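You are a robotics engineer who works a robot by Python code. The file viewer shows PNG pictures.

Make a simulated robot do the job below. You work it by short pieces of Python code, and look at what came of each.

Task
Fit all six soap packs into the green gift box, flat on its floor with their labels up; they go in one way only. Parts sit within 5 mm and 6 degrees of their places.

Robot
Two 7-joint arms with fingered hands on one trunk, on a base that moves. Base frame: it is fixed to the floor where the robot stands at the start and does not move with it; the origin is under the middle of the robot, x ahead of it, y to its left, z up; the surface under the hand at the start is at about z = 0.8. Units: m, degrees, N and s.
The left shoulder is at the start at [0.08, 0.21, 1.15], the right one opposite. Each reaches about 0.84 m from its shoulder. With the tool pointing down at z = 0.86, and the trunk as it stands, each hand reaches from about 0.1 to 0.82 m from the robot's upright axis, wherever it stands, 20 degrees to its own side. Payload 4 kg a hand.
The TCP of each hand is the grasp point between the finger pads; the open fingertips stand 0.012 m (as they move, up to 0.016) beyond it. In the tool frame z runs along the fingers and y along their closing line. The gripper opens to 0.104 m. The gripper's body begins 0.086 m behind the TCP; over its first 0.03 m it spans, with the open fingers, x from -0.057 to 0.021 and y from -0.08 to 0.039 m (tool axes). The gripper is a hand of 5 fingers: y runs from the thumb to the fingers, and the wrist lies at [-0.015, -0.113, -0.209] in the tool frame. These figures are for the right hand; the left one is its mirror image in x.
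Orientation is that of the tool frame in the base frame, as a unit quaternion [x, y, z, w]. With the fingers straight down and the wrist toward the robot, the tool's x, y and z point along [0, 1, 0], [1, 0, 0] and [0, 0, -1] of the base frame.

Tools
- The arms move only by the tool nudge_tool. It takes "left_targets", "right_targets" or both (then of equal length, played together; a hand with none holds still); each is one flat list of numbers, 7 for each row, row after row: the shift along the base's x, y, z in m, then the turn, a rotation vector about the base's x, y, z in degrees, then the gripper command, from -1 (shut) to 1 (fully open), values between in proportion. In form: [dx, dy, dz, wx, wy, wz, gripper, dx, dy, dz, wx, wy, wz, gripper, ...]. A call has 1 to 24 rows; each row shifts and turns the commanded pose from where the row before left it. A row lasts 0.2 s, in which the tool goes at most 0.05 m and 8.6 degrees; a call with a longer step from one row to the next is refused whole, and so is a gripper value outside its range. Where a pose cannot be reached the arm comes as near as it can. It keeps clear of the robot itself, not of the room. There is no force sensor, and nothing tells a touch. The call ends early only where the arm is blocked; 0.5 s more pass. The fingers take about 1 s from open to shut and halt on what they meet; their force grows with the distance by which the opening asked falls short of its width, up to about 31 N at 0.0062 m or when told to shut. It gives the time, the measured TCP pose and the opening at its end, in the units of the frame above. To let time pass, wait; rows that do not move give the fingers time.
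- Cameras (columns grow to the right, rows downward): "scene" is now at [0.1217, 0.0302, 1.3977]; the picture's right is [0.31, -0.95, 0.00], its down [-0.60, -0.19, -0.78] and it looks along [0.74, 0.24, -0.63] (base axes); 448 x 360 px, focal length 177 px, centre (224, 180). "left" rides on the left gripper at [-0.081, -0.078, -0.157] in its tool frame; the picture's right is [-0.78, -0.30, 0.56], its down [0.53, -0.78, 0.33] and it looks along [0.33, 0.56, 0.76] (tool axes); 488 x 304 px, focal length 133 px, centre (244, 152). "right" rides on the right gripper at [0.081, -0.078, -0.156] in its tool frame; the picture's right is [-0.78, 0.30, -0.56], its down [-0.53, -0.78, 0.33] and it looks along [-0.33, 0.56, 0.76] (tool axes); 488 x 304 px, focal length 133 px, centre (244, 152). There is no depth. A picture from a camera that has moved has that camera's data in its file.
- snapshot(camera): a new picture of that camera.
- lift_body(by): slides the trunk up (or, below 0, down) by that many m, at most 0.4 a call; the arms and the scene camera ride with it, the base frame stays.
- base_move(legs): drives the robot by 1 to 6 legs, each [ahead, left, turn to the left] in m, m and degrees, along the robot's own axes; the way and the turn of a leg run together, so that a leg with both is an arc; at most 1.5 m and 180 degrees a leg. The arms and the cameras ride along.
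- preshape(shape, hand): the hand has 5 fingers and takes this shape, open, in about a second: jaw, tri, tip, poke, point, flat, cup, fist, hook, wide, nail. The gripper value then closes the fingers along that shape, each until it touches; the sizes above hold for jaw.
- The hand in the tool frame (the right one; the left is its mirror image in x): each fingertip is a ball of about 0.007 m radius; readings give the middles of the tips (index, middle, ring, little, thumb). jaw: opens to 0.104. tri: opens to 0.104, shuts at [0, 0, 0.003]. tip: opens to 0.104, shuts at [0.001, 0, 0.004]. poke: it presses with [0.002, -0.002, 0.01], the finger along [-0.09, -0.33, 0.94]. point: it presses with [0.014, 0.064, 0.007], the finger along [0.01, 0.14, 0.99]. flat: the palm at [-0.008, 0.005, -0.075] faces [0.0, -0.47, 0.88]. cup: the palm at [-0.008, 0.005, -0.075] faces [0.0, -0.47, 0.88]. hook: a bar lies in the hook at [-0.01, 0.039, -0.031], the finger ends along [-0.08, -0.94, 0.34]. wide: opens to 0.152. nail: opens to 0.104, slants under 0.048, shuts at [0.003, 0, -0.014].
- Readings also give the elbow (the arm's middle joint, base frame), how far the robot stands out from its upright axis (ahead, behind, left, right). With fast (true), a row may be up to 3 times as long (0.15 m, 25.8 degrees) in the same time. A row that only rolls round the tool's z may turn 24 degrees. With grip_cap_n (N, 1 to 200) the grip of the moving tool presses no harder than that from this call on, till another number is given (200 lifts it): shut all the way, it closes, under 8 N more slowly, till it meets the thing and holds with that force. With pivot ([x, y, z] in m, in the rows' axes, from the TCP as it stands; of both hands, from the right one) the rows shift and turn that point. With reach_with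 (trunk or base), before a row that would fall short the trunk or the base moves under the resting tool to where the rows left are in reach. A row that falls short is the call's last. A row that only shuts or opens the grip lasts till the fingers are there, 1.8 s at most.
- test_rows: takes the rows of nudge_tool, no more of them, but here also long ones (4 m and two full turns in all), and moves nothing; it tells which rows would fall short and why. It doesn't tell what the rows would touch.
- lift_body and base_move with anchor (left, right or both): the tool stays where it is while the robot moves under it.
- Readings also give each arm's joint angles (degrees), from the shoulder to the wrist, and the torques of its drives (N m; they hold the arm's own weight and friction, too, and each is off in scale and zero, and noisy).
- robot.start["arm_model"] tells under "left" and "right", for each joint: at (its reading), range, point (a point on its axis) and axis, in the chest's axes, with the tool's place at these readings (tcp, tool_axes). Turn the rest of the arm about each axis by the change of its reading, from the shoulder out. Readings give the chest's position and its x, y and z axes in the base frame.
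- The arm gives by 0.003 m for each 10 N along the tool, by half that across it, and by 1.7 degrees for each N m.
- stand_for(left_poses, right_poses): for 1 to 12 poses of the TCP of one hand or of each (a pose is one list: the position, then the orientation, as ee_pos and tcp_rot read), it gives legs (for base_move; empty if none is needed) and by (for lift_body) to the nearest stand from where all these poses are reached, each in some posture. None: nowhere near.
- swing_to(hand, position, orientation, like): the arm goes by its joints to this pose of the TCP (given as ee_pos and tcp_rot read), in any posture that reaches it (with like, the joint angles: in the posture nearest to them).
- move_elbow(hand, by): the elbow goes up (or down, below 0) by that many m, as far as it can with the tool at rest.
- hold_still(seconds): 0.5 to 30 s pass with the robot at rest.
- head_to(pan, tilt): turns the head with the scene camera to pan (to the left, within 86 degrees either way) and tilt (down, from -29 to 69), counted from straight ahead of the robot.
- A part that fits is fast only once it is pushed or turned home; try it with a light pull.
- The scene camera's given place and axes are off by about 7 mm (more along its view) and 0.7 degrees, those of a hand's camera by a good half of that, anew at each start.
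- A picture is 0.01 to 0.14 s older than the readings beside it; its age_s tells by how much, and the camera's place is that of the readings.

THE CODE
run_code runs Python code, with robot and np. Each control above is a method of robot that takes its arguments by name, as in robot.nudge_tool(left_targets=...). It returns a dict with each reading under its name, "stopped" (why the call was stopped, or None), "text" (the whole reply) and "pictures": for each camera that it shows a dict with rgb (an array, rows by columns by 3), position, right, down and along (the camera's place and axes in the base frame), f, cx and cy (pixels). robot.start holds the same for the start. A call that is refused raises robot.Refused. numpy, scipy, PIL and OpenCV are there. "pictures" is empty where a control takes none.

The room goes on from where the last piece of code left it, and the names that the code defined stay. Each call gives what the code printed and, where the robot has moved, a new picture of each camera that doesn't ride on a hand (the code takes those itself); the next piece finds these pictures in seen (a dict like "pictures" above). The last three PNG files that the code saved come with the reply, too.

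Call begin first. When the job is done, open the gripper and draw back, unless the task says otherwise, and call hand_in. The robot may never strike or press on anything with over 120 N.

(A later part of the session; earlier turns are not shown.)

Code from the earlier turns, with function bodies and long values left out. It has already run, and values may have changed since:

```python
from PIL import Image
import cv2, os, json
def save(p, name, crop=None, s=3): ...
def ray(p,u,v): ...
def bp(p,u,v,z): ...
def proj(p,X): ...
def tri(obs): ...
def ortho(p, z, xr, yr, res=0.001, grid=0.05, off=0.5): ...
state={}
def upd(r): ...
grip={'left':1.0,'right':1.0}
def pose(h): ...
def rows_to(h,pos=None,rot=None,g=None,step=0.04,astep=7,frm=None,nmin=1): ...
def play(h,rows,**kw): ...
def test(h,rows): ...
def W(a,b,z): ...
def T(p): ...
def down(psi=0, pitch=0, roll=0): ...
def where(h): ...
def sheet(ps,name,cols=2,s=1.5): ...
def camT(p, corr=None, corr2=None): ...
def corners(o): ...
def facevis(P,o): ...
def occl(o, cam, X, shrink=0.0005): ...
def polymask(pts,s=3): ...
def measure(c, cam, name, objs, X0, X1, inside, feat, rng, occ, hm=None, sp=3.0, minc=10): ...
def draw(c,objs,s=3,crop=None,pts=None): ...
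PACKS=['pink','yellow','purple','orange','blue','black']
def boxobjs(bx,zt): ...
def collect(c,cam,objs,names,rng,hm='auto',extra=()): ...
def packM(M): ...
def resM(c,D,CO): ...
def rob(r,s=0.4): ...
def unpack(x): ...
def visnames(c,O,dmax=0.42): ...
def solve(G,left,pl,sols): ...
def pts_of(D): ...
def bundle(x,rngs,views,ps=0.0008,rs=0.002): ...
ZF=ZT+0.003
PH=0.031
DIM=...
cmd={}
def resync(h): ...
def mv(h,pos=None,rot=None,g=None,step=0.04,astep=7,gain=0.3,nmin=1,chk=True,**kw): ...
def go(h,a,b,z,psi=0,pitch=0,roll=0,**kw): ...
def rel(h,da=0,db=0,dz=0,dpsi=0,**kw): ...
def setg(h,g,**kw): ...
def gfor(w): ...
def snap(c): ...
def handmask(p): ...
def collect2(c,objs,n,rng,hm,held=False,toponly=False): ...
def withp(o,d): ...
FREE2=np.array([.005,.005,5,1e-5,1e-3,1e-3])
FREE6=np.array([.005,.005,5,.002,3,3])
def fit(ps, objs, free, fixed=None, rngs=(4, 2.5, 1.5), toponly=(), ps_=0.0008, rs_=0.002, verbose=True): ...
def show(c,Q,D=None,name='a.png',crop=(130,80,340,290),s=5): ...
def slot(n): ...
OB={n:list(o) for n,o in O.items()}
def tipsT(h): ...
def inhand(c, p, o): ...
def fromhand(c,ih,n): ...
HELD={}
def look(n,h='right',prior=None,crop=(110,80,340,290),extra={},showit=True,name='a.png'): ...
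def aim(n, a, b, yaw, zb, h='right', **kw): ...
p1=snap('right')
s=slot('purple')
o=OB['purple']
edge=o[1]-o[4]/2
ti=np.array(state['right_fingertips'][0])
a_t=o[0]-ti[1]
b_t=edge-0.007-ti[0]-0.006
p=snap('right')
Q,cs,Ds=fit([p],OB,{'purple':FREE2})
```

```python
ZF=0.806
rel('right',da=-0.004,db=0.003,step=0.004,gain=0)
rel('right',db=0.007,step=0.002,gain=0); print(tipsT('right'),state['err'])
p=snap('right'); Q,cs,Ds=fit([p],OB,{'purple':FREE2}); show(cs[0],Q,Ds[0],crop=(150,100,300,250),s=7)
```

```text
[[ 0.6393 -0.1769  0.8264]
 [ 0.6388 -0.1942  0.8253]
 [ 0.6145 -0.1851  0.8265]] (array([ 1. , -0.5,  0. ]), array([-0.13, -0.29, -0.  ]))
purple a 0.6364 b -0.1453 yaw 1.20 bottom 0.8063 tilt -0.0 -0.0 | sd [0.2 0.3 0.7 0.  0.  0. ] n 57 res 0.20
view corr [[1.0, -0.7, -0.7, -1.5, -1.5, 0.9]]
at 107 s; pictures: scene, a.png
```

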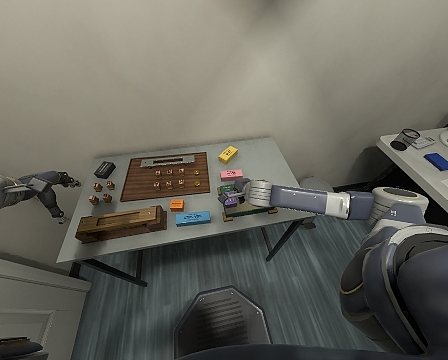

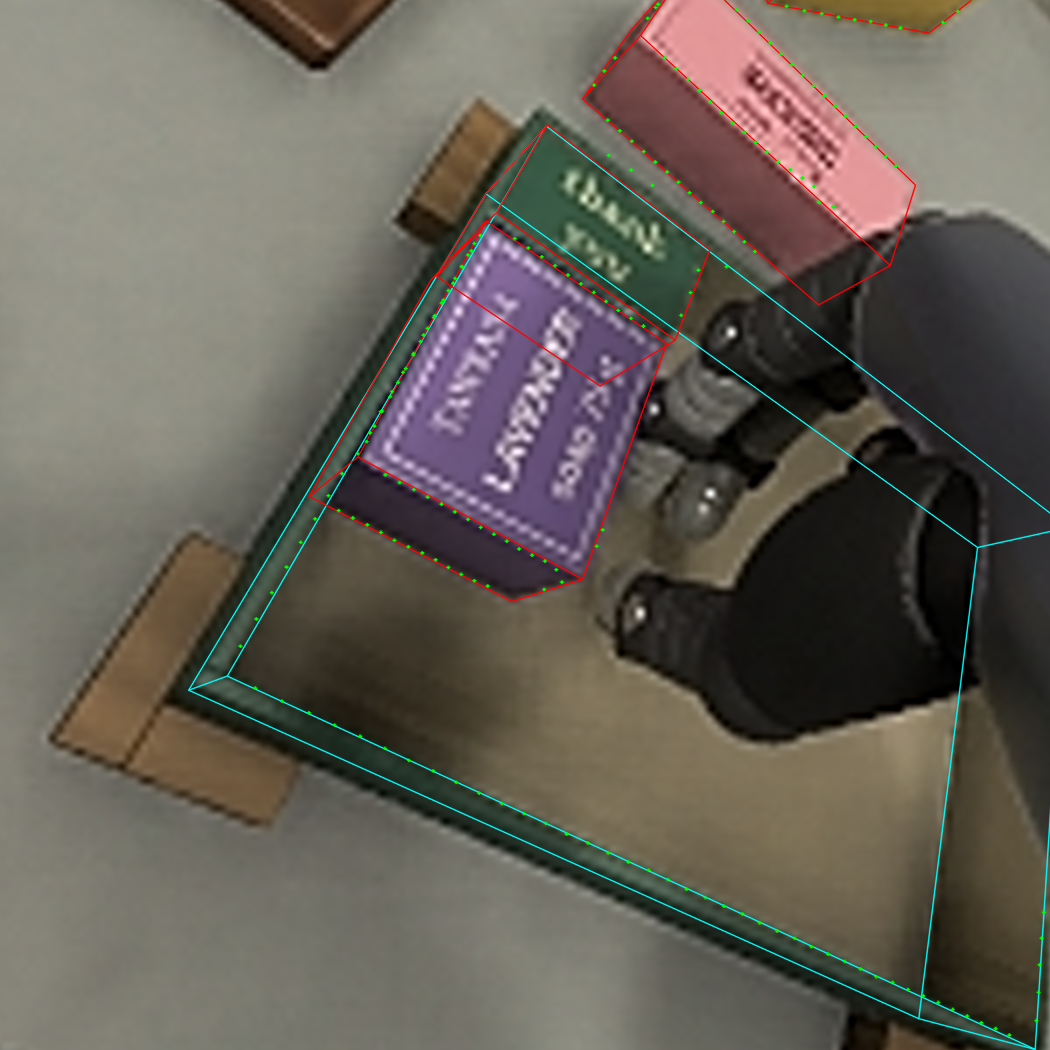

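```python
OB['purple']=Q['purple']
rel('right',db=-0.004,gain=0); rel('right',dz=0.025,step=0.012)
o=OB['purple']
go('right',o[0]-0.010,o[1]-0.001,0.855,0,step=0.02); print(tipsT('right'),state['err'])
for z in (0.850,0.848,0.846,0.845):
    go('right',o[0]-0.010,o[1]-0.001,z,0,gain=0); print(z,tipsT('right')[:,2]-0.007,state['err'],state['right_joint torques'],np.array(state['right_fingertips'])[[0,1,4],2])
rel('right',da=0.004,step=0.002,gain=0)
rel('right',dz=0.02,step=0.01,gain=0)
rel('right',da=0.04,db=-0.07,dz=0.015)
p=snap('right'); Q,cs,Ds=fit([p],OB,{'purple':FREE2}); show(cs[0],Q,Ds[0],crop=(90,100,280,270),s=6)
```

```text
[[ 0.6399 -0.1368  0.8502]
 [ 0.6395 -0.1551  0.8502]
 [ 0.6152 -0.1459  0.8514]] (array([ 1.3,  0.2, -0.4]), array([-0.31, -0.36, -0.1 ]))
0.85 [0.8379 0.8379 0.8393] (array([ 2.8, -0.6, -0.6]), array([-0.13,  0.19, -0.19])) [0.68, 8.03, 3.16, 3.3, -0.8, 0.23, 0.01] [0.0044 0.0045 0.0031]
0.848 [0.8365 0.8365 0.8379] (array([0.9, 0.1, 0. ]), array([-0.13,  0.19, -0.19])) [1.07, 8.35, 3.07, 3.06, -0.72, 0.33, -0.05] [0.0044 0.0045 0.0031]
0.846 [0.836  0.836  0.8374] (array([ 1.7, -0.7,  1.5]), array([-0.13,  0.19, -0.19])) [1.14, 8.34, 3.24, 3.08, -0.59, 0.22, -0.05] [0.0044 0.0045 0.0031]
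0.845 [0.8358 0.8357 0.8371] (array([ 1.8, -0.2,  2.2]), array([-0.16,  0.03, -0.19])) [1.5, 7.96, 2.49, 2.64, -0.16, 0.2, -0.05] [0.0044 0.0045 0.0031]
purple a 0.6376 b -0.1457 yaw 1.30 bottom 0.8063 tilt -0.0 -0.0 | sd [0.3 0.2 0.6 0.  0.  0. ] n 76 res 0.25
view corr [[1.8, 1.3, -0.3, -0.2, -2.5, -1.6]]
at 116 s; pictures: scene, a.png
```

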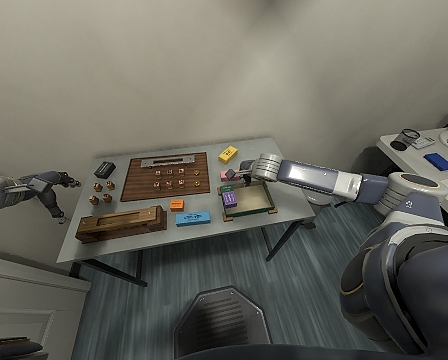

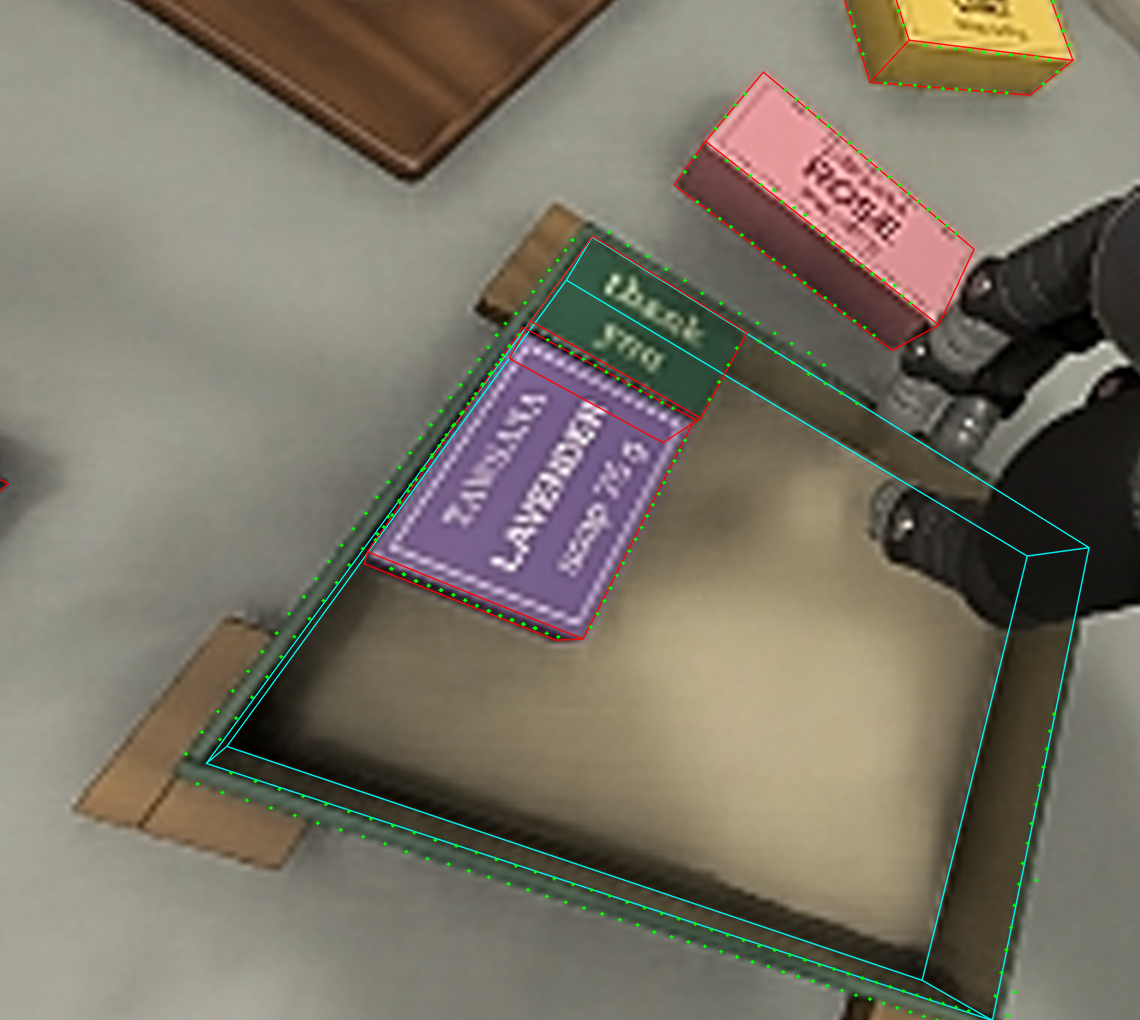

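```python
OB['purple']=Q['purple']
def boxview(c,name='b.png',z=0.837,res=0.0002,grid=0.01,Q=None):
    xr=(0.555,0.71); yr=(-0.325,-0.11)
    im=ortho(c,z,xr,yr,res=res,grid=0)
    for n in PACKS:
        s=slot(n); P=corners([s[0],s[1],s[2],*DIM[n],0,1])[:4]
        for q in P:
            cv2.drawMarker(im,(int(round((yr[1]-q[1])/res)),int(round((xr[1]-q[0])/res))),(255,0,0),cv2.MARKER_CROSS,9,1)
    Image.fromarray(im).save(name); return im
boxview(cs[0]);
```

```text
at 116 s; pictures: b.png
```

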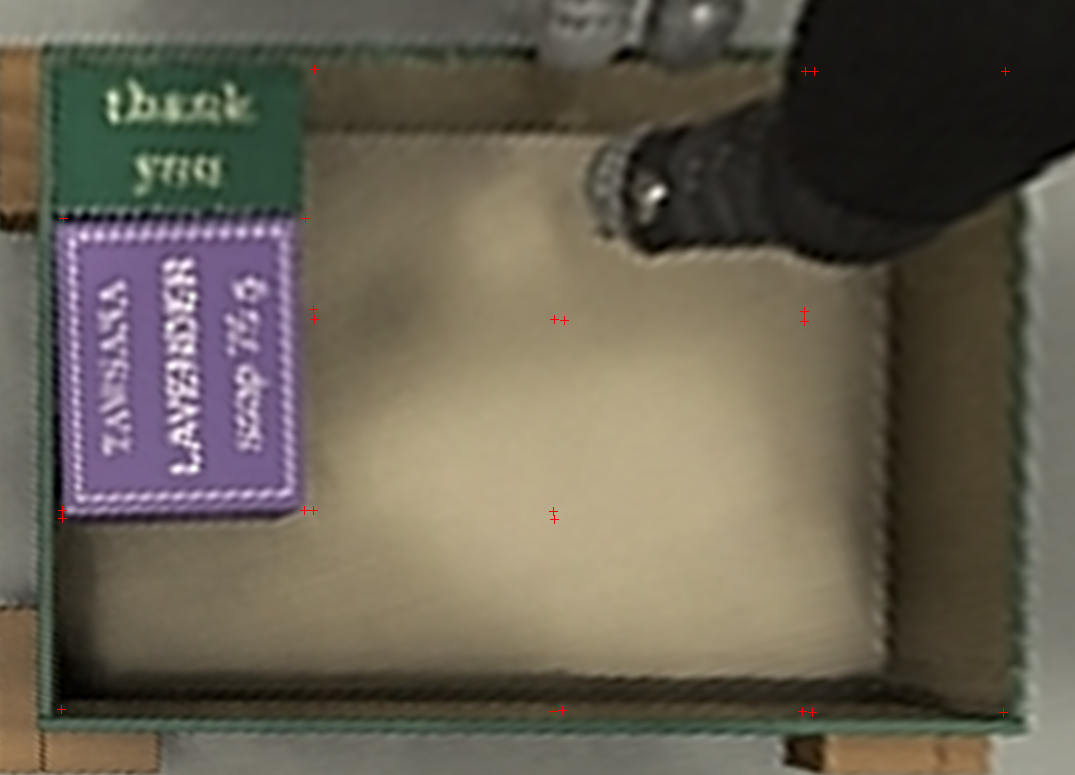

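```python
def pick(n,psi,width,h='right',zoff=-0.0022,cap=8,dx=0.0,zs=0.89,crop=(130,80,340,290),zbot=None):
    o=OB[n]; ztop=o[6]
    go(h,o[0],o[1],zs,psi,g=gfor(width+0.018))
    go(h,o[0],o[1],ztop+0.022,psi,step=0.02)
    p=snap(h); p['held']=True; Q,cs,Ds=fit([p],OB,{n:FREE2}); 
    dpsi=Q[n][2]-o[2]; o=OB[n]=Q[n]
    # pose as the camera sees it, against the commanded pose
    go(h,o[0],o[1],ztop+zoff,psi+dpsi,step=0.008); print(state['err']); print(tipsT(h))
    setg(h,-1,grip_cap_n=cap); print('width',state[h+'_gripper_width']); print(tipsT(h))
    p=snap(h); p['held']=True; Q,cs,Ds=fit([p],OB,{n:FREE2})
    HELD.update(ih=inhand(cs[0],p,Q[n]),o=Q[n],cmd=cmd[h],pg=p)
    rel(h,dz=0.012,step=0.006,gain=0); rel(h,dz=0.045,step=0.02)
    return look(n,h,prior=FREE6,crop=crop)
rel('right',dz=0.01)
Q,cs,Ds=pick('pink',OB['pink'][2]-90,0.038)
sheet([HELD['pg']['rgb'][120:240,180:300],HELD['p']['rgb'][120:240,180:300]],'b.png',s=6)
```

```text
pink a 0.7645 b -0.1826 yaw 86.03 bottom 0.8016 tilt -0.0 -0.0 | sd [0.3 0.5 0.7 0.  0.  0. ] n 59 res 0.17
view corr [[1.0, -0.0, -0.2, 0.4, 0.4, -0.6]]
(array([-0.4,  0.4,  2.1]), array([ 0.16, -0.03,  0.18]))
[[ 0.8    -0.176   0.829 ]
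 [ 0.7986 -0.1931  0.8286]
 [ 0.7285 -0.1793  0.8292]]
width 0.0357
[[ 0.7902 -0.1759  0.8271]
 [ 0.7895 -0.1934  0.8274]
 [ 0.7396 -0.1815  0.8283]]
pink a 0.7639 b -0.1823 yaw 85.53 bottom 0.8016 tilt -0.0 -0.0 | sd [0.4 0.4 0.8 0.  0.  0. ] n 59 res 0.18
view corr [[1.0, 0.8, 0.0, 0.3, -1.2, -0.2]]
pink a 0.7619 b -0.1814 yaw 85.31 bottom 0.8585 tilt -0.9 -0.4 | sd [0.7 0.5 0.9 1.3 1.  0.9] n 53 res 0.06
view corr [[0.5, 0.3, -0.3, 0.7, -1.7, -0.9]]
tip bottoms [0.8761 0.8766 0.8782] width 0.0345 slot [ 0.5871 -0.1715 89.802 ]
at 124 s; pictures: scene, a.png, b.png
```

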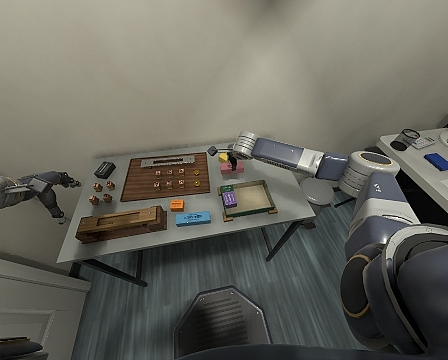

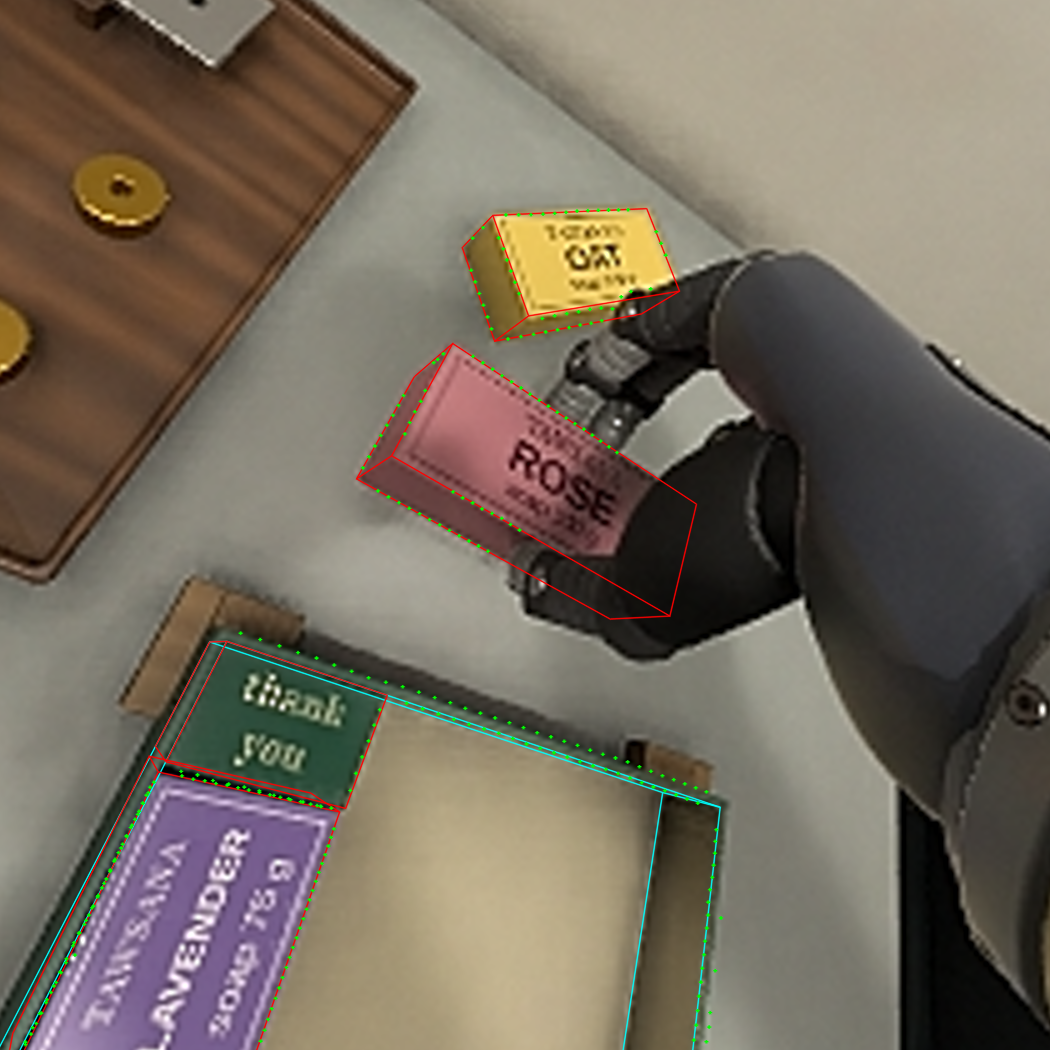

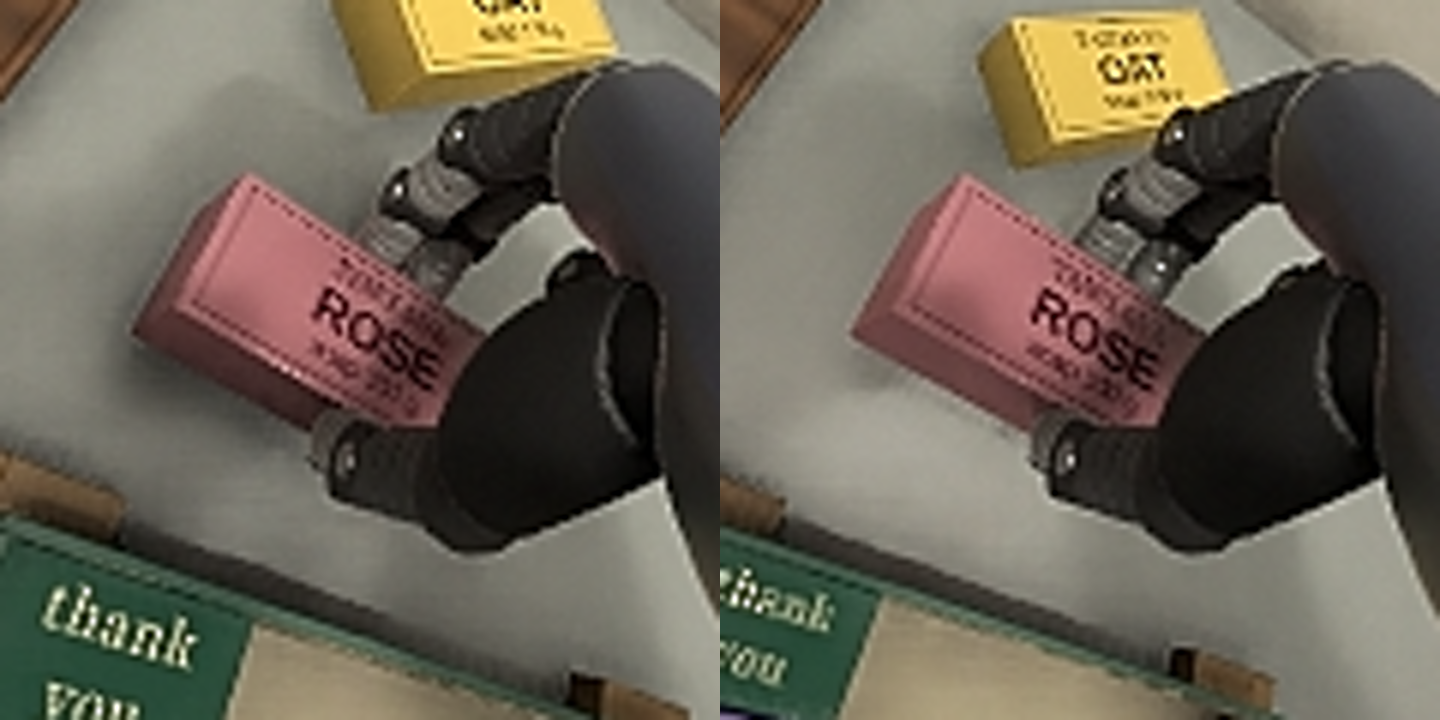

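```python
s=slot('pink'); tgt=(s[0]+0.0003,s[1]-0.002,s[2])
aim('pink',*tgt,0.860,step=0.025); aim('pink',*tgt,0.842,step=0.008); print(state['err'])
Q,cs,Ds=look('pink',showit=False)
aim('pink',*tgt,0.840,step=0.003); print(state['err'])
Q,cs,Ds=look('pink',crop=(130,90,300,270)); where('right')
save(HELD['p'],'b.png',(170,110,300,240),7)
```

```text
(array([-0.5, -0.8, -0.1]), array([ 0.  , -0.11, -0.23]))
pink a 0.5879 b -0.1720 yaw 90.08 bottom 0.8414 tilt -0.5 0.2 | sd [0.6 0.4 0.8 0.9 0.8 0.8] n 60 res 0.17
view corr [[0.4, -0.6, 0.1, 0.1, 0.6, -1.2]]
tip bottoms [0.8598 0.8603 0.8619] width 0.0345 slot [ 0.5871 -0.1715 89.802 ]
(array([ 0.3, -0.1, -0.3]), array([ 0.  , -0.11,  0.05]))
pink a 0.5872 b -0.1731 yaw 89.67 bottom 0.8411 tilt 0.3 0.6 | sd [0.5 0.4 0.7 0.9 0.8 0.7] n 62 res 0.15
view corr [[0.7, 0.3, 0.3, -1.8, 1.0, 0.1]]
tip bottoms [0.8581 0.8588 0.8602] width 0.034 slot [ 0.5871 -0.1715 89.802 ]
right T [ 0.5894 -0.1761  0.8696] psi 0.4 z [ 0.002  0.001 -1.   ] w 0.034 J [55.1, 64.5, -112.7, 115.4, 20.9, -70.5, 76.3] elbow [ 0.379 -0.469  1.108]
at 128 s; pictures: scene, a.png, b.png
```

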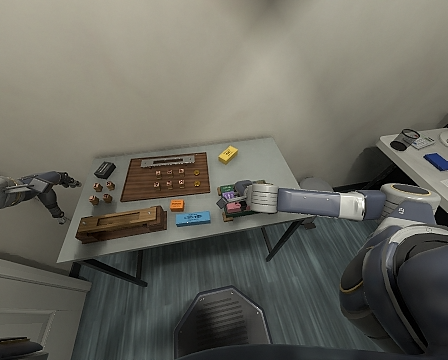

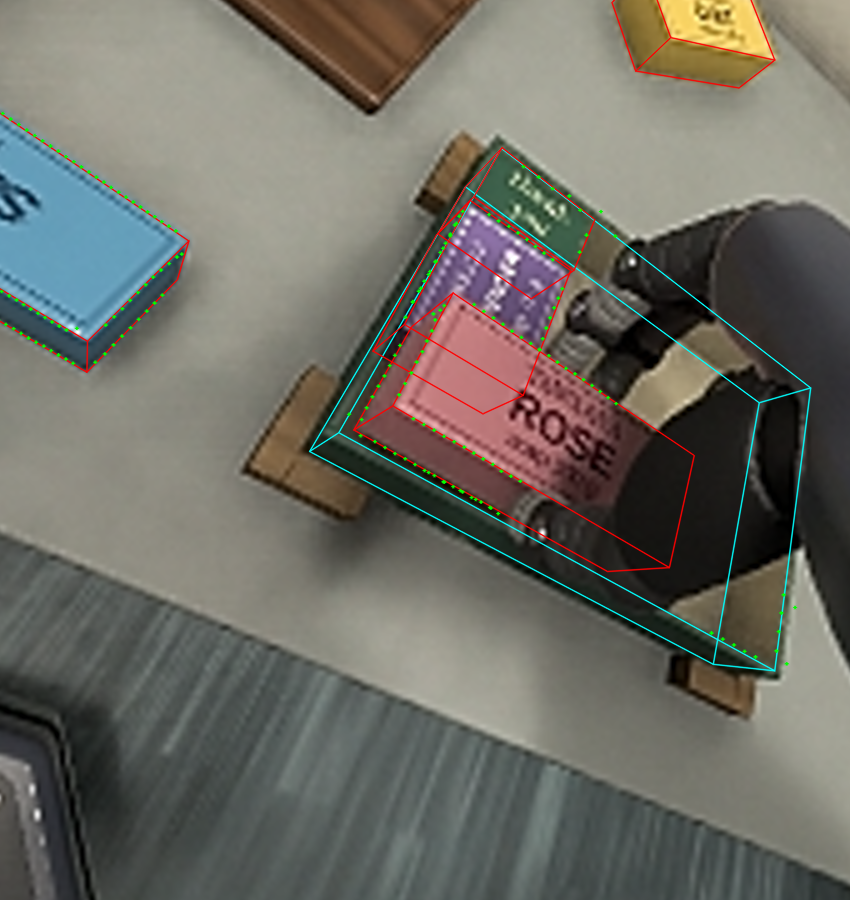

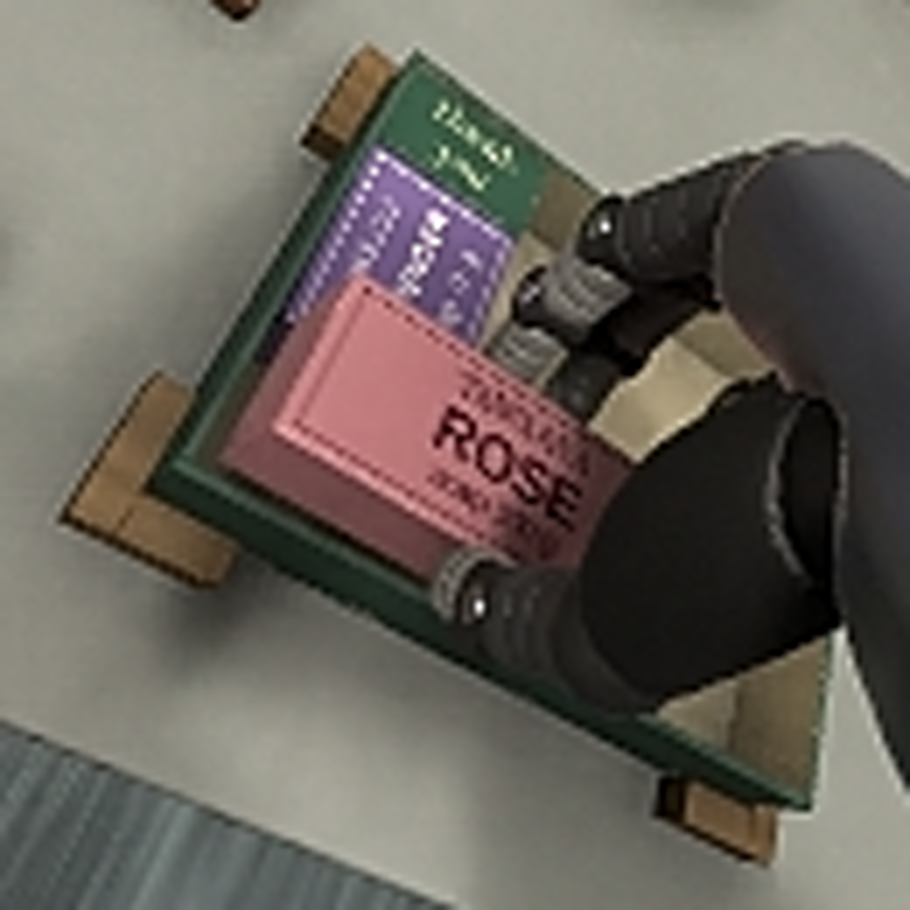

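```python
p_prev=HELD['p']
aim('pink',*tgt,0.832,step=0.003); print(state['err'],state['right_joint torques'])
Q,cs,Ds=look('pink',prior=FREE6,crop=(130,90,300,270))
sheet([p_prev['rgb'][120:240,180:300],HELD['p']['rgb'][120:240,180:300]],'b.png',s=6)
```

```text
(array([-0.4, -1.8, -0. ]), array([ 0.  , -0.11, -0.08])) [1.01, 7.97, 3.28, 3.33, -0.94, 0.34, -0.01]
pink a 0.5877 b -0.1751 yaw 89.38 bottom 0.8324 tilt 0.6 -0.0 | sd [0.7 0.5 0.8 1.3 1.  0.8] n 61 res 0.08
view corr [[-0.2, -0.5, -0.2, -0.2, -0.6, -0.7]]
tip bottoms [0.8493 0.85   0.8514] width 0.0341 slot [ 0.5871 -0.1715 89.802 ]
at 129 s; pictures: scene, a.png, b.png
```

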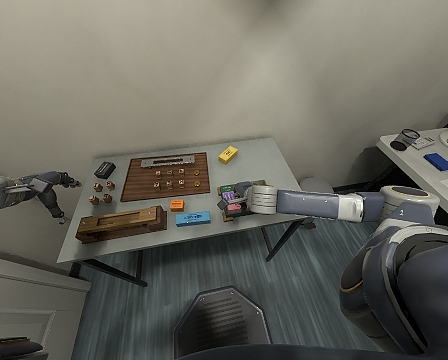

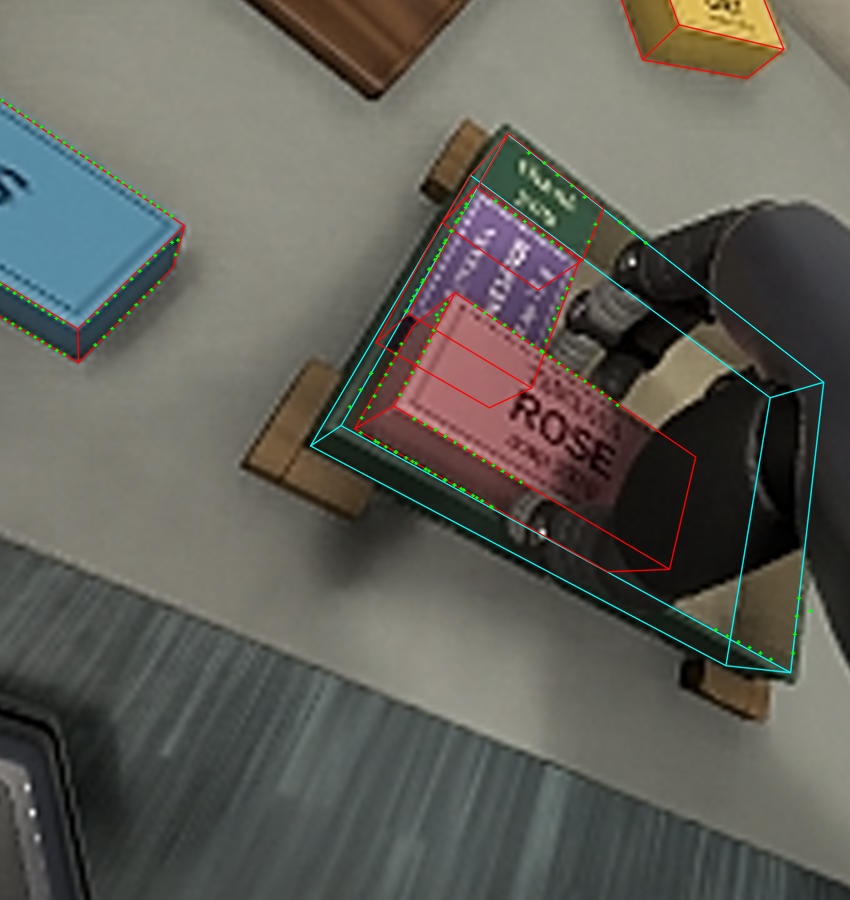

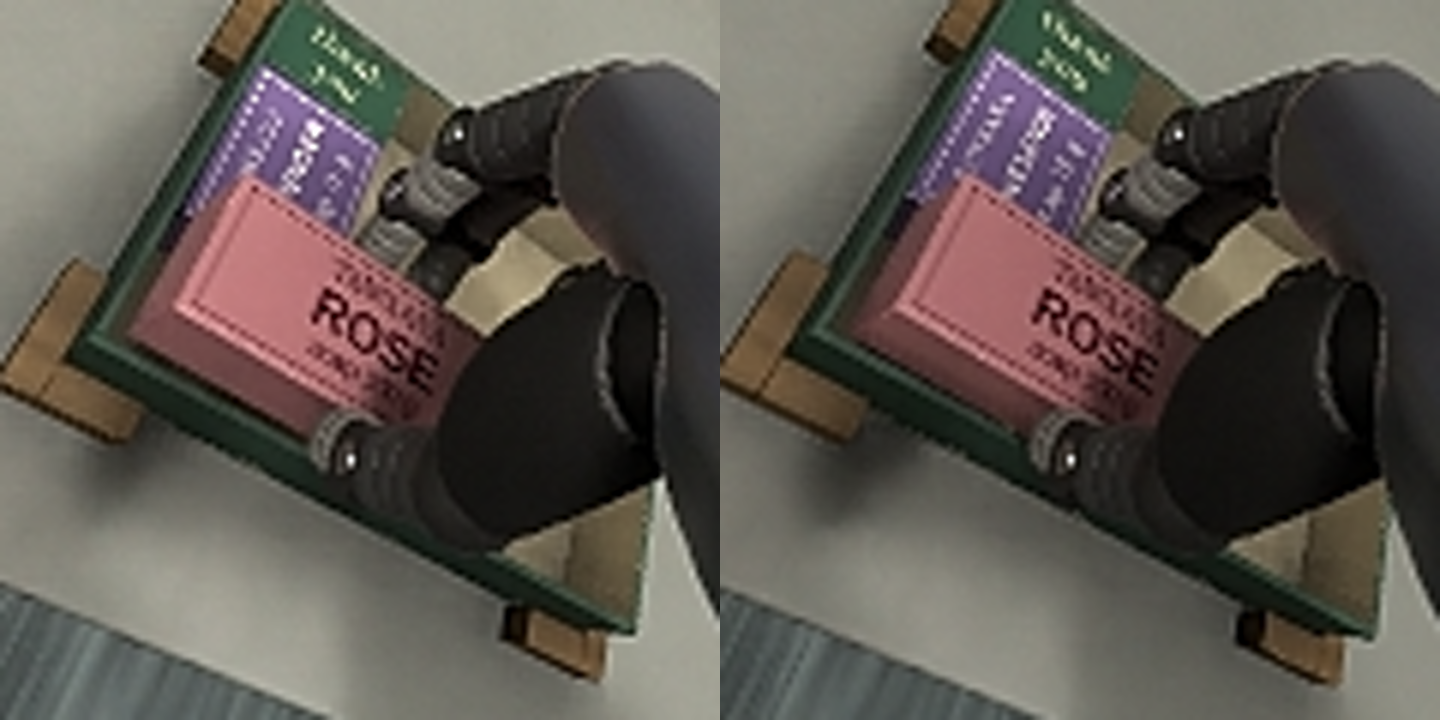

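```python
aim('pink',s[0],s[1],s[2],0.8212,step=0.003); print(state['err'],state['right_joint torques'])
Q,cs,Ds=look('pink',showit=False)
def release(n,width,h='right',up=0.04):
    setg(h,-1,grip_cap_n=2.5); w1=state[h+'_gripper_width']
    setg(h,gfor(width+0.010)); print('widths',w1,state[h+'_gripper_width'])
    p1=snap(h); p1['held']=True
    rel(h,dz=up,step=0.012)
    s=slot(n); OB[n]=[HELD['o'][0],HELD['o'][1],HELD['o'][2],*DIM[n],ZF,ZF+PH]
    return p1
p1=release('pink',0.038)
go('right',0.67,-0.27,0.89,0)
p=snap('right')
Q,cs,Ds=fit([p,p1],OB,{'pink':np.array([.004,.004,4,.002,1,1]),'purple':FREE2}); show(cs[0],Q,Ds[0],crop=(40,80,280,300),s=4)
boxview(cs[0]);
```

```text
(array([ 0. ,  0.3, -0.4]), array([ 0.01, -0.11,  0.01])) [0.71, 7.41, 3.25, 3.16, -0.88, 0.22, -0.01]
pink a 0.5875 b -0.1709 yaw 90.09 bottom 0.8212 tilt 0.7 -0.4 | sd [0.7 0.6 0.9 0.9 1.2 1.1] n 41 res 0.08
view corr [[0.7, 0.1, -0.2, -1.3, 0.1, -0.1]]
tip bottoms [0.8377 0.8384 0.8398] width 0.0341 slot [ 0.5871 -0.1715 89.802 ]
widths 0.0339 0.0485
pink a 0.5865 b -0.1752 yaw 90.37 bottom 0.8070 tilt -0.8 -0.1 | sd [0.2 0.2 0.2 0.5 0.8 0.9] n 150 res 0.21
purple a 0.6377 b -0.1457 yaw -0.17 bottom 0.8063 tilt -0.0 -0.0 | sd [0.2 0.2 0.5 0.  0.  0. ] n 121 res 0.22
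view corr [[0.1, 1.1, 0.4, 1.6, -1.6, -0.2], [0.8, -0.0, -0.3, -1.3, 0.3, -0.8]]
at 135 s; pictures: scene, a.png, b.png
```

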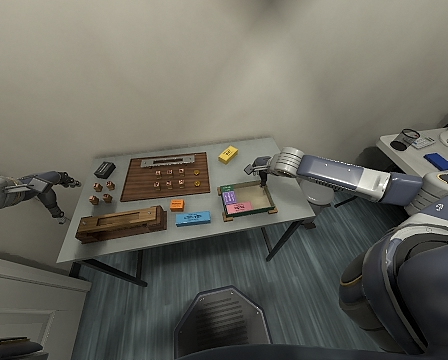

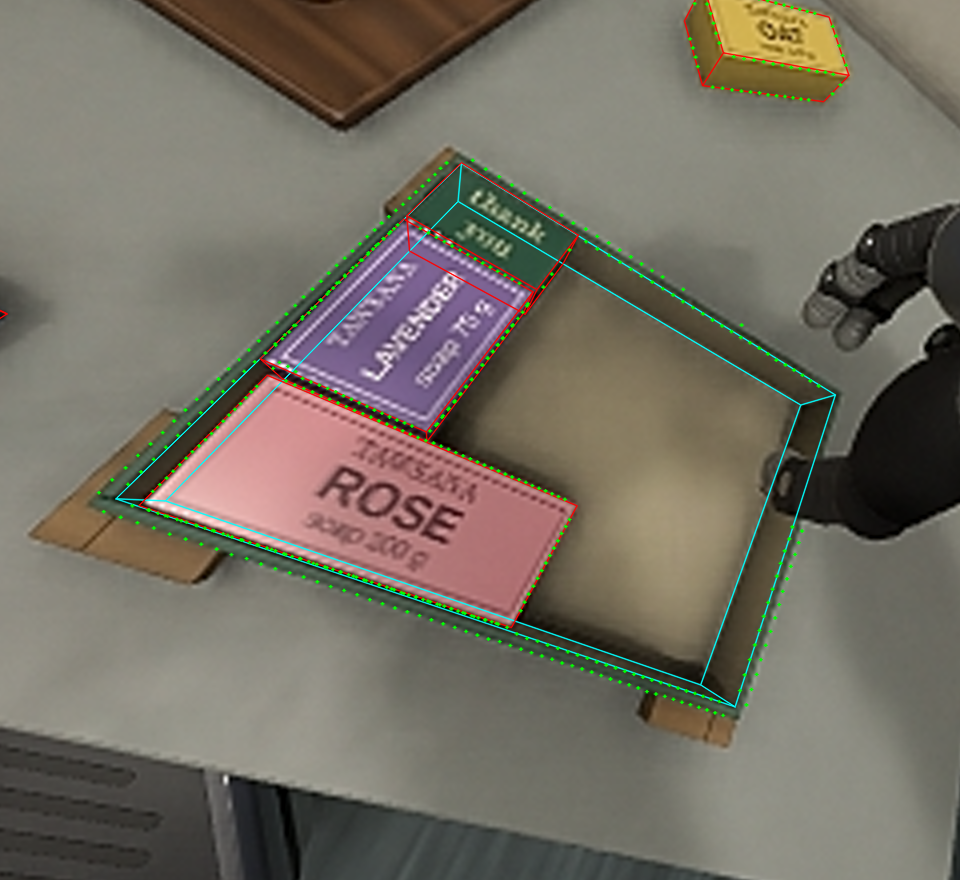

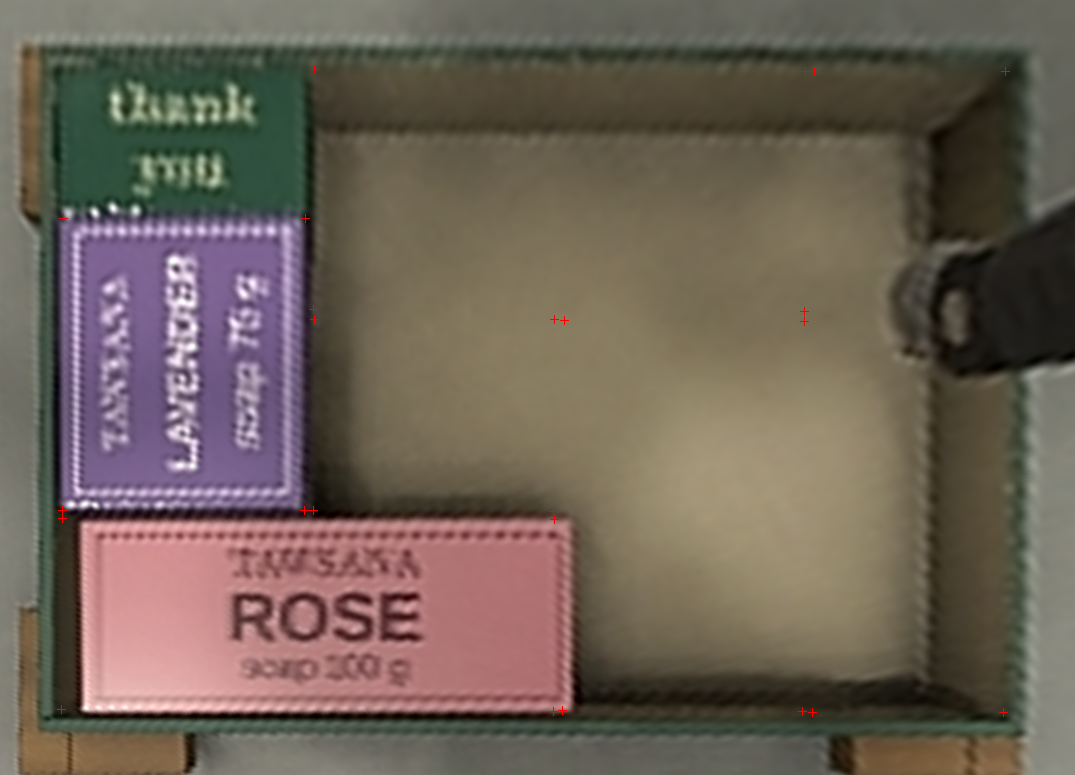

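```python
OB['pink']=Q['pink'][:5]+[ZF,ZF+PH]; OB['purple']=Q['purple']
def drag(n,da,db,h='right',psi=0,press=0.0025,off=(0,0)):
    o=OB[n]
    if abs(grip[h]+0.8)>1e-6: setg(h,-0.8,grip_cap_n=8)
    tp=np.array(state[h+'_fingertips']); m=tp[:2].mean(0); d=T(down(psi).apply(m))
    a,b=o[0]+off[0]-d[0],o[1]+off[1]-d[1]; zc=0.8367+0.007+m[2]
    go(h,a,b,zc+0.02,psi,step=0.03); go(h,a,b,zc+0.003,psi,step=0.008); 
    go(h,a,b,zc-press,psi,step=0.003,gain=0); print('press',state['err'],tipsT(h)[:,2]-0.007)
    rel(h,da=da,db=db,step=0.002,gain=0); print('drag',state['err'])
    rel(h,dz=0.02,step=0.008,gain=0)
def survey(free,crop=(40,80,280,300),at=(0.67,-0.27,0.89,0),pri=FREE2):
    go('right',*at); p=snap('right')
    Q,cs,Ds=fit([p],OB,{n:pri for n in free},toponly=[n for n in INBOX])
    for n in free: OB[n]=Q[n]; print(n,'off its place (mm, deg)',np.round((np.array(Q[n][:2])-slot(n)[:2])*1000,1),round((Q[n][2]-slot(n)[2]+90)%180-90,1))
    boxview(cs[0]); return p,cs[0]
INBOX=['purple','pink']
drag('pink',-0.0005,0.0065)
p,c=survey(['pink','purple'])
```

```text
press (array([0.6, 0.1, 2.9]), array([ 0.01, -0.41,  0.06])) [0.8357 0.836  0.8379]
drag (array([ 1.5, -2.7,  2. ]), array([-0.25, -0.45, -0.1 ]))
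pink a 0.5864 b -0.1748 yaw 90.41 bottom 0.8060 tilt 0.0 0.0 | sd [0.1 0.2 0.2 0.  0.  0. ] n 118 res 0.27
purple a 0.6376 b -0.1463 yaw -0.14 bottom 0.8063 tilt -0.0 -0.0 | sd [0.2 0.2 0.6 0.  0.  0. ] n 74 res 0.23
view corr [[-0.1, 1.4, 0.6, 1.8, -1.4, -0.1]]
pink off its place (mm, deg) [-0.8 -3.3] 0.6
purple off its place (mm, deg) [0.4 0.4] 0.1
at 144 s; pictures: scene, b.png
```

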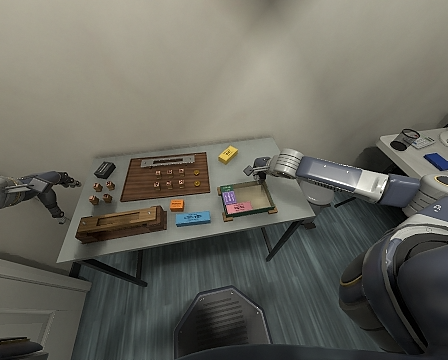

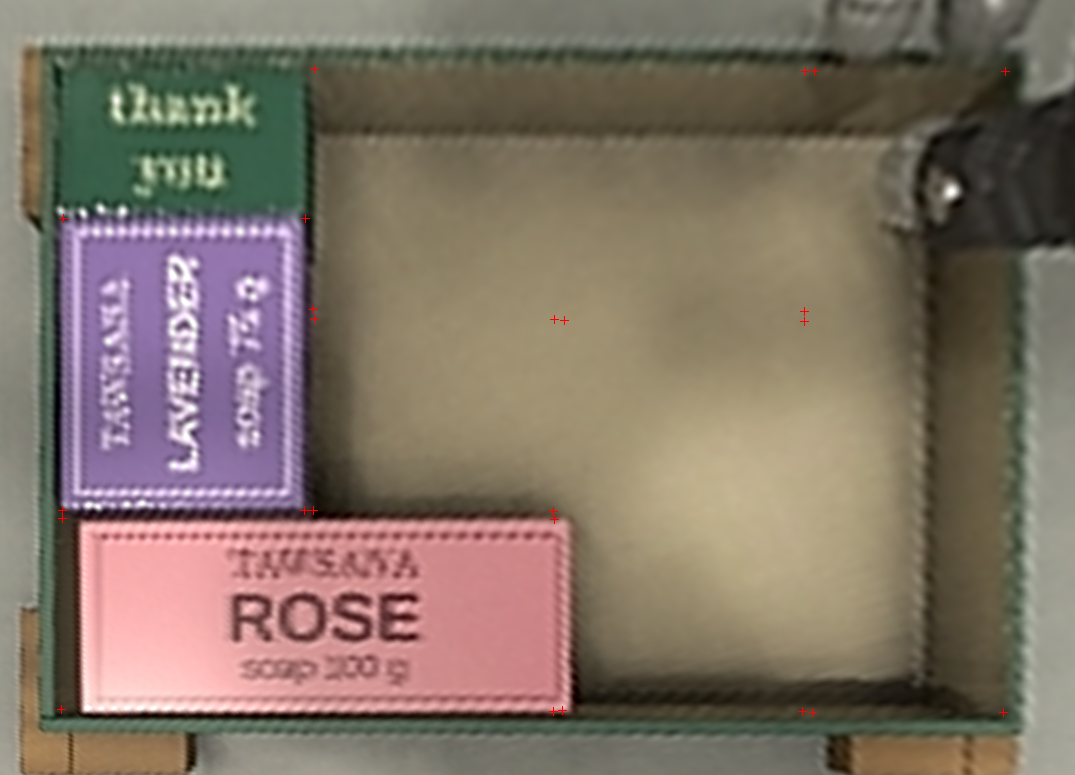

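```python
def thumbto(a,b,z,psi,pitch=-15,h='right',**kw):
    t=np.array(state[h+'_fingertips'][4]); d=T(down(psi,pitch).apply(t))
    return go(h,a-d[0],b-d[1],z-d[2],psi,pitch,**kw)
setg('right',gfor(0.066))
o=OB['pink']; e=o[1]-o[3]/2
thumbto(o[0]+0.001,e-0.007-0.006,0.87,90)
thumbto(o[0]+0.001,e-0.007-0.006,0.845,90,step=0.012)
thumbto(o[0]+0.001,e-0.007-0.006,0.830,90,step=0.005); print(tipsT('right'),state['err']); where('right')
p=snap('right'); p['held']=True; Q,cs,Ds=fit([p],OB,{'pink':FREE2}); show(cs[0],Q,Ds[0],crop=(150,100,300,260),s=6)
```

```text
[[ 0.5789 -0.1594  0.8501]
 [ 0.5968 -0.1587  0.8509]
 [ 0.5868 -0.2376  0.8305]] (array([-0.5, -0.6,  0.3]), array([-0.29, -0.04, -0.2 ]))
right T [ 0.5878 -0.1987  0.8439] psi 89.8 z [ 0.002  0.254 -0.967] w 0.0661 J [62.8, 62.8, -102.8, 78.1, 120.0, -62.2, -90.1] elbow [ 0.342 -0.488  1.097]
pink a 0.5857 b -0.1760 yaw 90.00 bottom 0.8060 tilt 0.0 0.0 | sd [0.3 0.5 0.7 0.  0.  0. ] n 40 res 0.07
view corr [[-0.5, 0.1, -0.5, -0.2, -0.4, 0.5]]
at 151 s; pictures: scene, a.png
```

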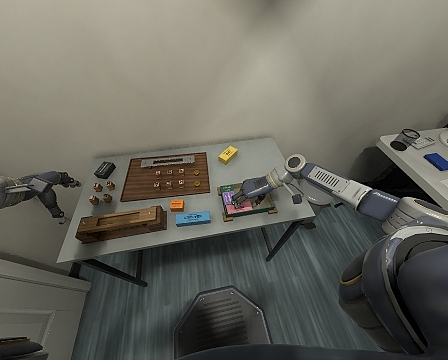

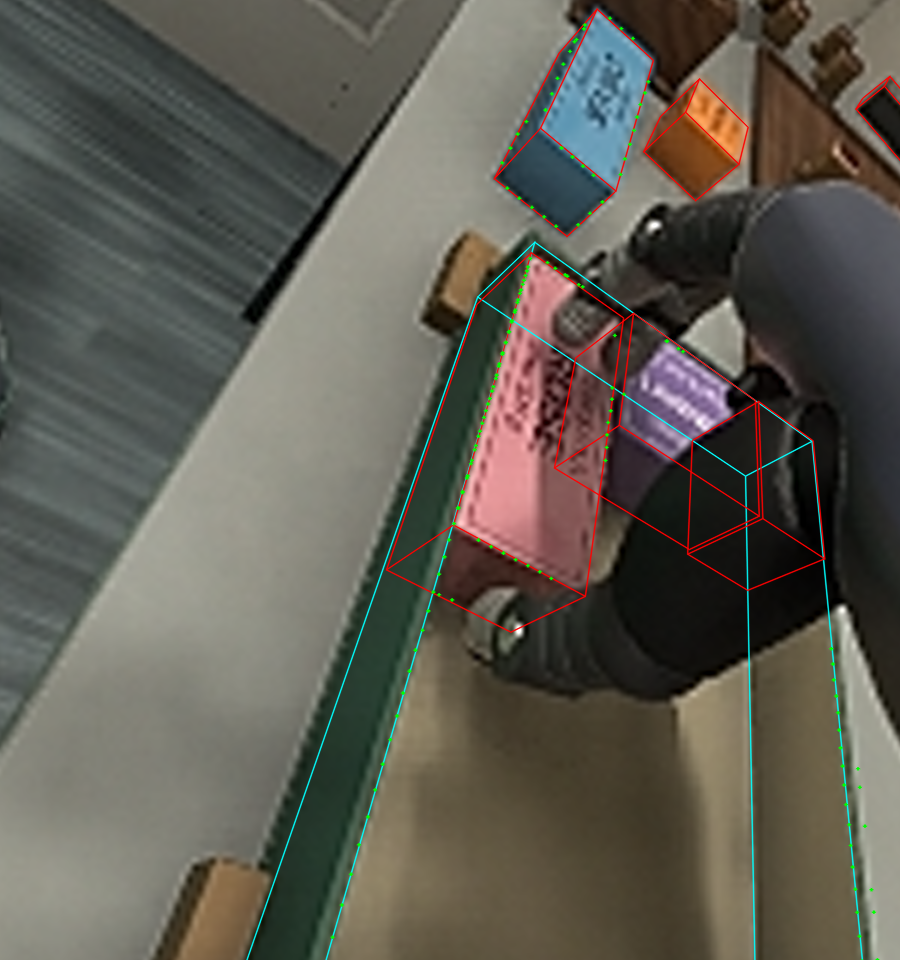

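```python
rel('right',db=0.011,step=0.002,gain=0); print(tipsT('right'),state['err'])
p=snap('right'); p['held']=True; Q,cs,Ds=fit([p],OB,{'pink':FREE2}); OB['pink']=Q['pink']
rel('right',db=-0.005,gain=0); rel('right',dz=0.04,step=0.012)
p,c=survey(['pink','purple'])
```

```text
[[ 0.5808 -0.1481  0.8512]
 [ 0.5987 -0.1473  0.8519]
 [ 0.5886 -0.2263  0.8316]] (array([ 1.5, -0.1,  1.3]), array([-0.31,  0.11, -0.14]))
pink a 0.5858 b -0.1719 yaw 89.89 bottom 0.8060 tilt 0.0 0.0 | sd [0.3 0.6 0.6 0.  0.  0. ] n 39 res 0.06
view corr [[0.4, 0.1, -0.1, 0.5, -0.3, -0.1]]
pink a 0.5864 b -0.1705 yaw 90.45 bottom 0.8060 tilt 0.0 0.0 | sd [0.1 0.2 0.2 0.  0.  0. ] n 118 res 0.26
purple a 0.6375 b -0.1461 yaw -0.18 bottom 0.8063 tilt -0.0 -0.0 | sd [0.2 0.2 0.6 0.  0.  0. ] n 72 res 0.23
view corr [[1.1, 0.8, -0.1, 0.5, 0.2, 1.1]]
pink off its place (mm, deg) [-0.8  1. ] 0.6
purple off its place (mm, deg) [0.3 0.5] 0.0
at 158 s; pictures: scene, b.png
```

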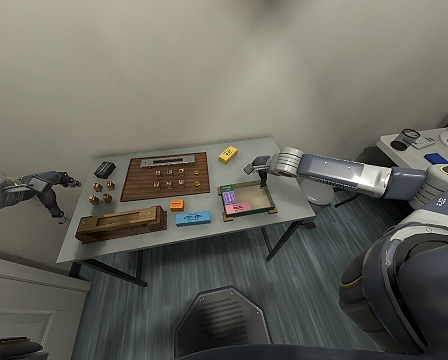

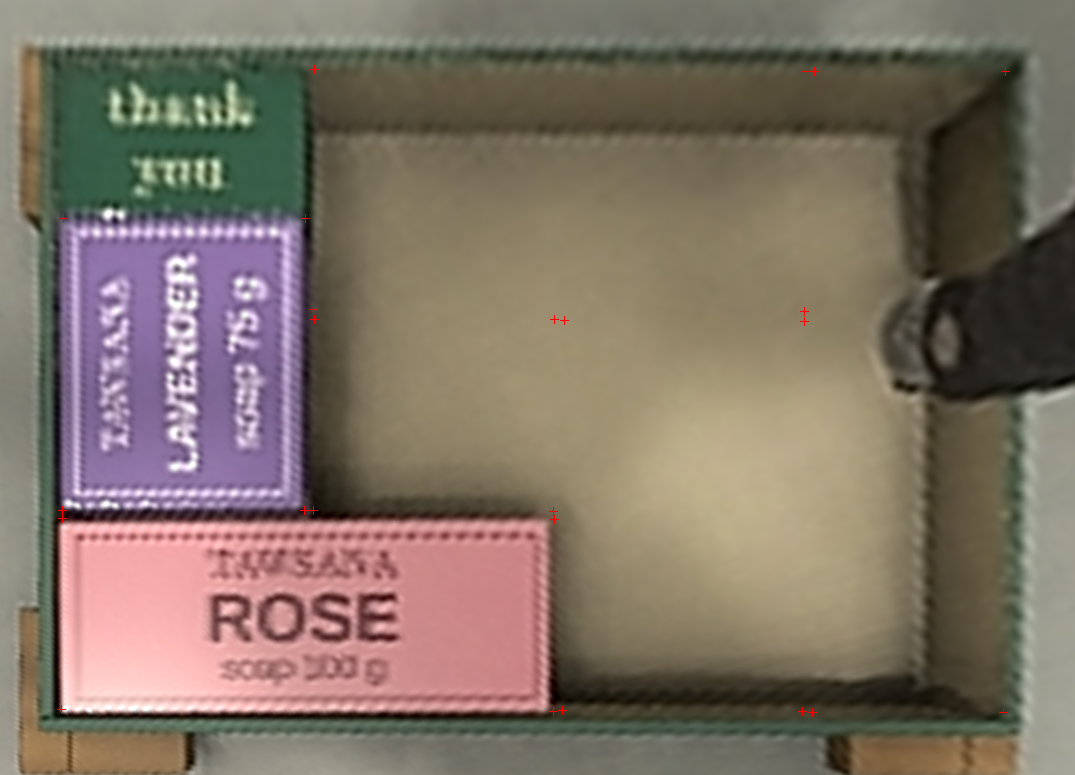

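```python
rel('right',dz=0.01)
Q,cs,Ds=pick('blue',OB['blue'][2]-90,0.038,cap=9)
sheet([HELD['pg']['rgb'][120:240,170:300],HELD['p']['rgb'][120:240,170:300]],'b.png',s=6)
```

```text
blue a 0.5814 b 0.0091 yaw 86.40 bottom 0.8016 tilt -0.0 -0.0 | sd [0.5 0.5 0.5 0.  0.  0. ] n 72 res 0.10
view corr [[-0.1, 0.1, 0.0, -0.4, -0.3, -0.2]]
(array([ 1.1,  0.3, -0.6]), array([-0.19, -0.12,  0.04]))
[[ 0.6181  0.0164  0.8265]
 [ 0.6172 -0.0012  0.8251]
 [ 0.5465  0.0114  0.827 ]]
width 0.0335
[[ 0.6059  0.0162  0.826 ]
 [ 0.6049 -0.0004  0.826 ]
 [ 0.5573  0.0115  0.826 ]]
blue a 0.5803 b 0.0091 yaw 86.01 bottom 0.8016 tilt -0.0 -0.0 | sd [0.5 0.5 0.5 0.  0.  0. ] n 66 res 0.10
view corr [[0.5, -0.0, 0.3, -0.1, 0.5, 0.1]]
blue a 0.5797 b 0.0086 yaw 84.95 bottom 0.8602 tilt -3.4 0.5 | sd [0.7 0.6 0.7 1.3 1.2 0.7] n 73 res 0.08
view corr [[0.1, 0.6, 0.2, -0.9, 0.2, -0.0]]
tip bottoms [0.8778 0.8782 0.8778] width 0.033 slot [ 0.6317 -0.2917 -0.198 ]
at 167 s; pictures: scene, a.png, b.png
```

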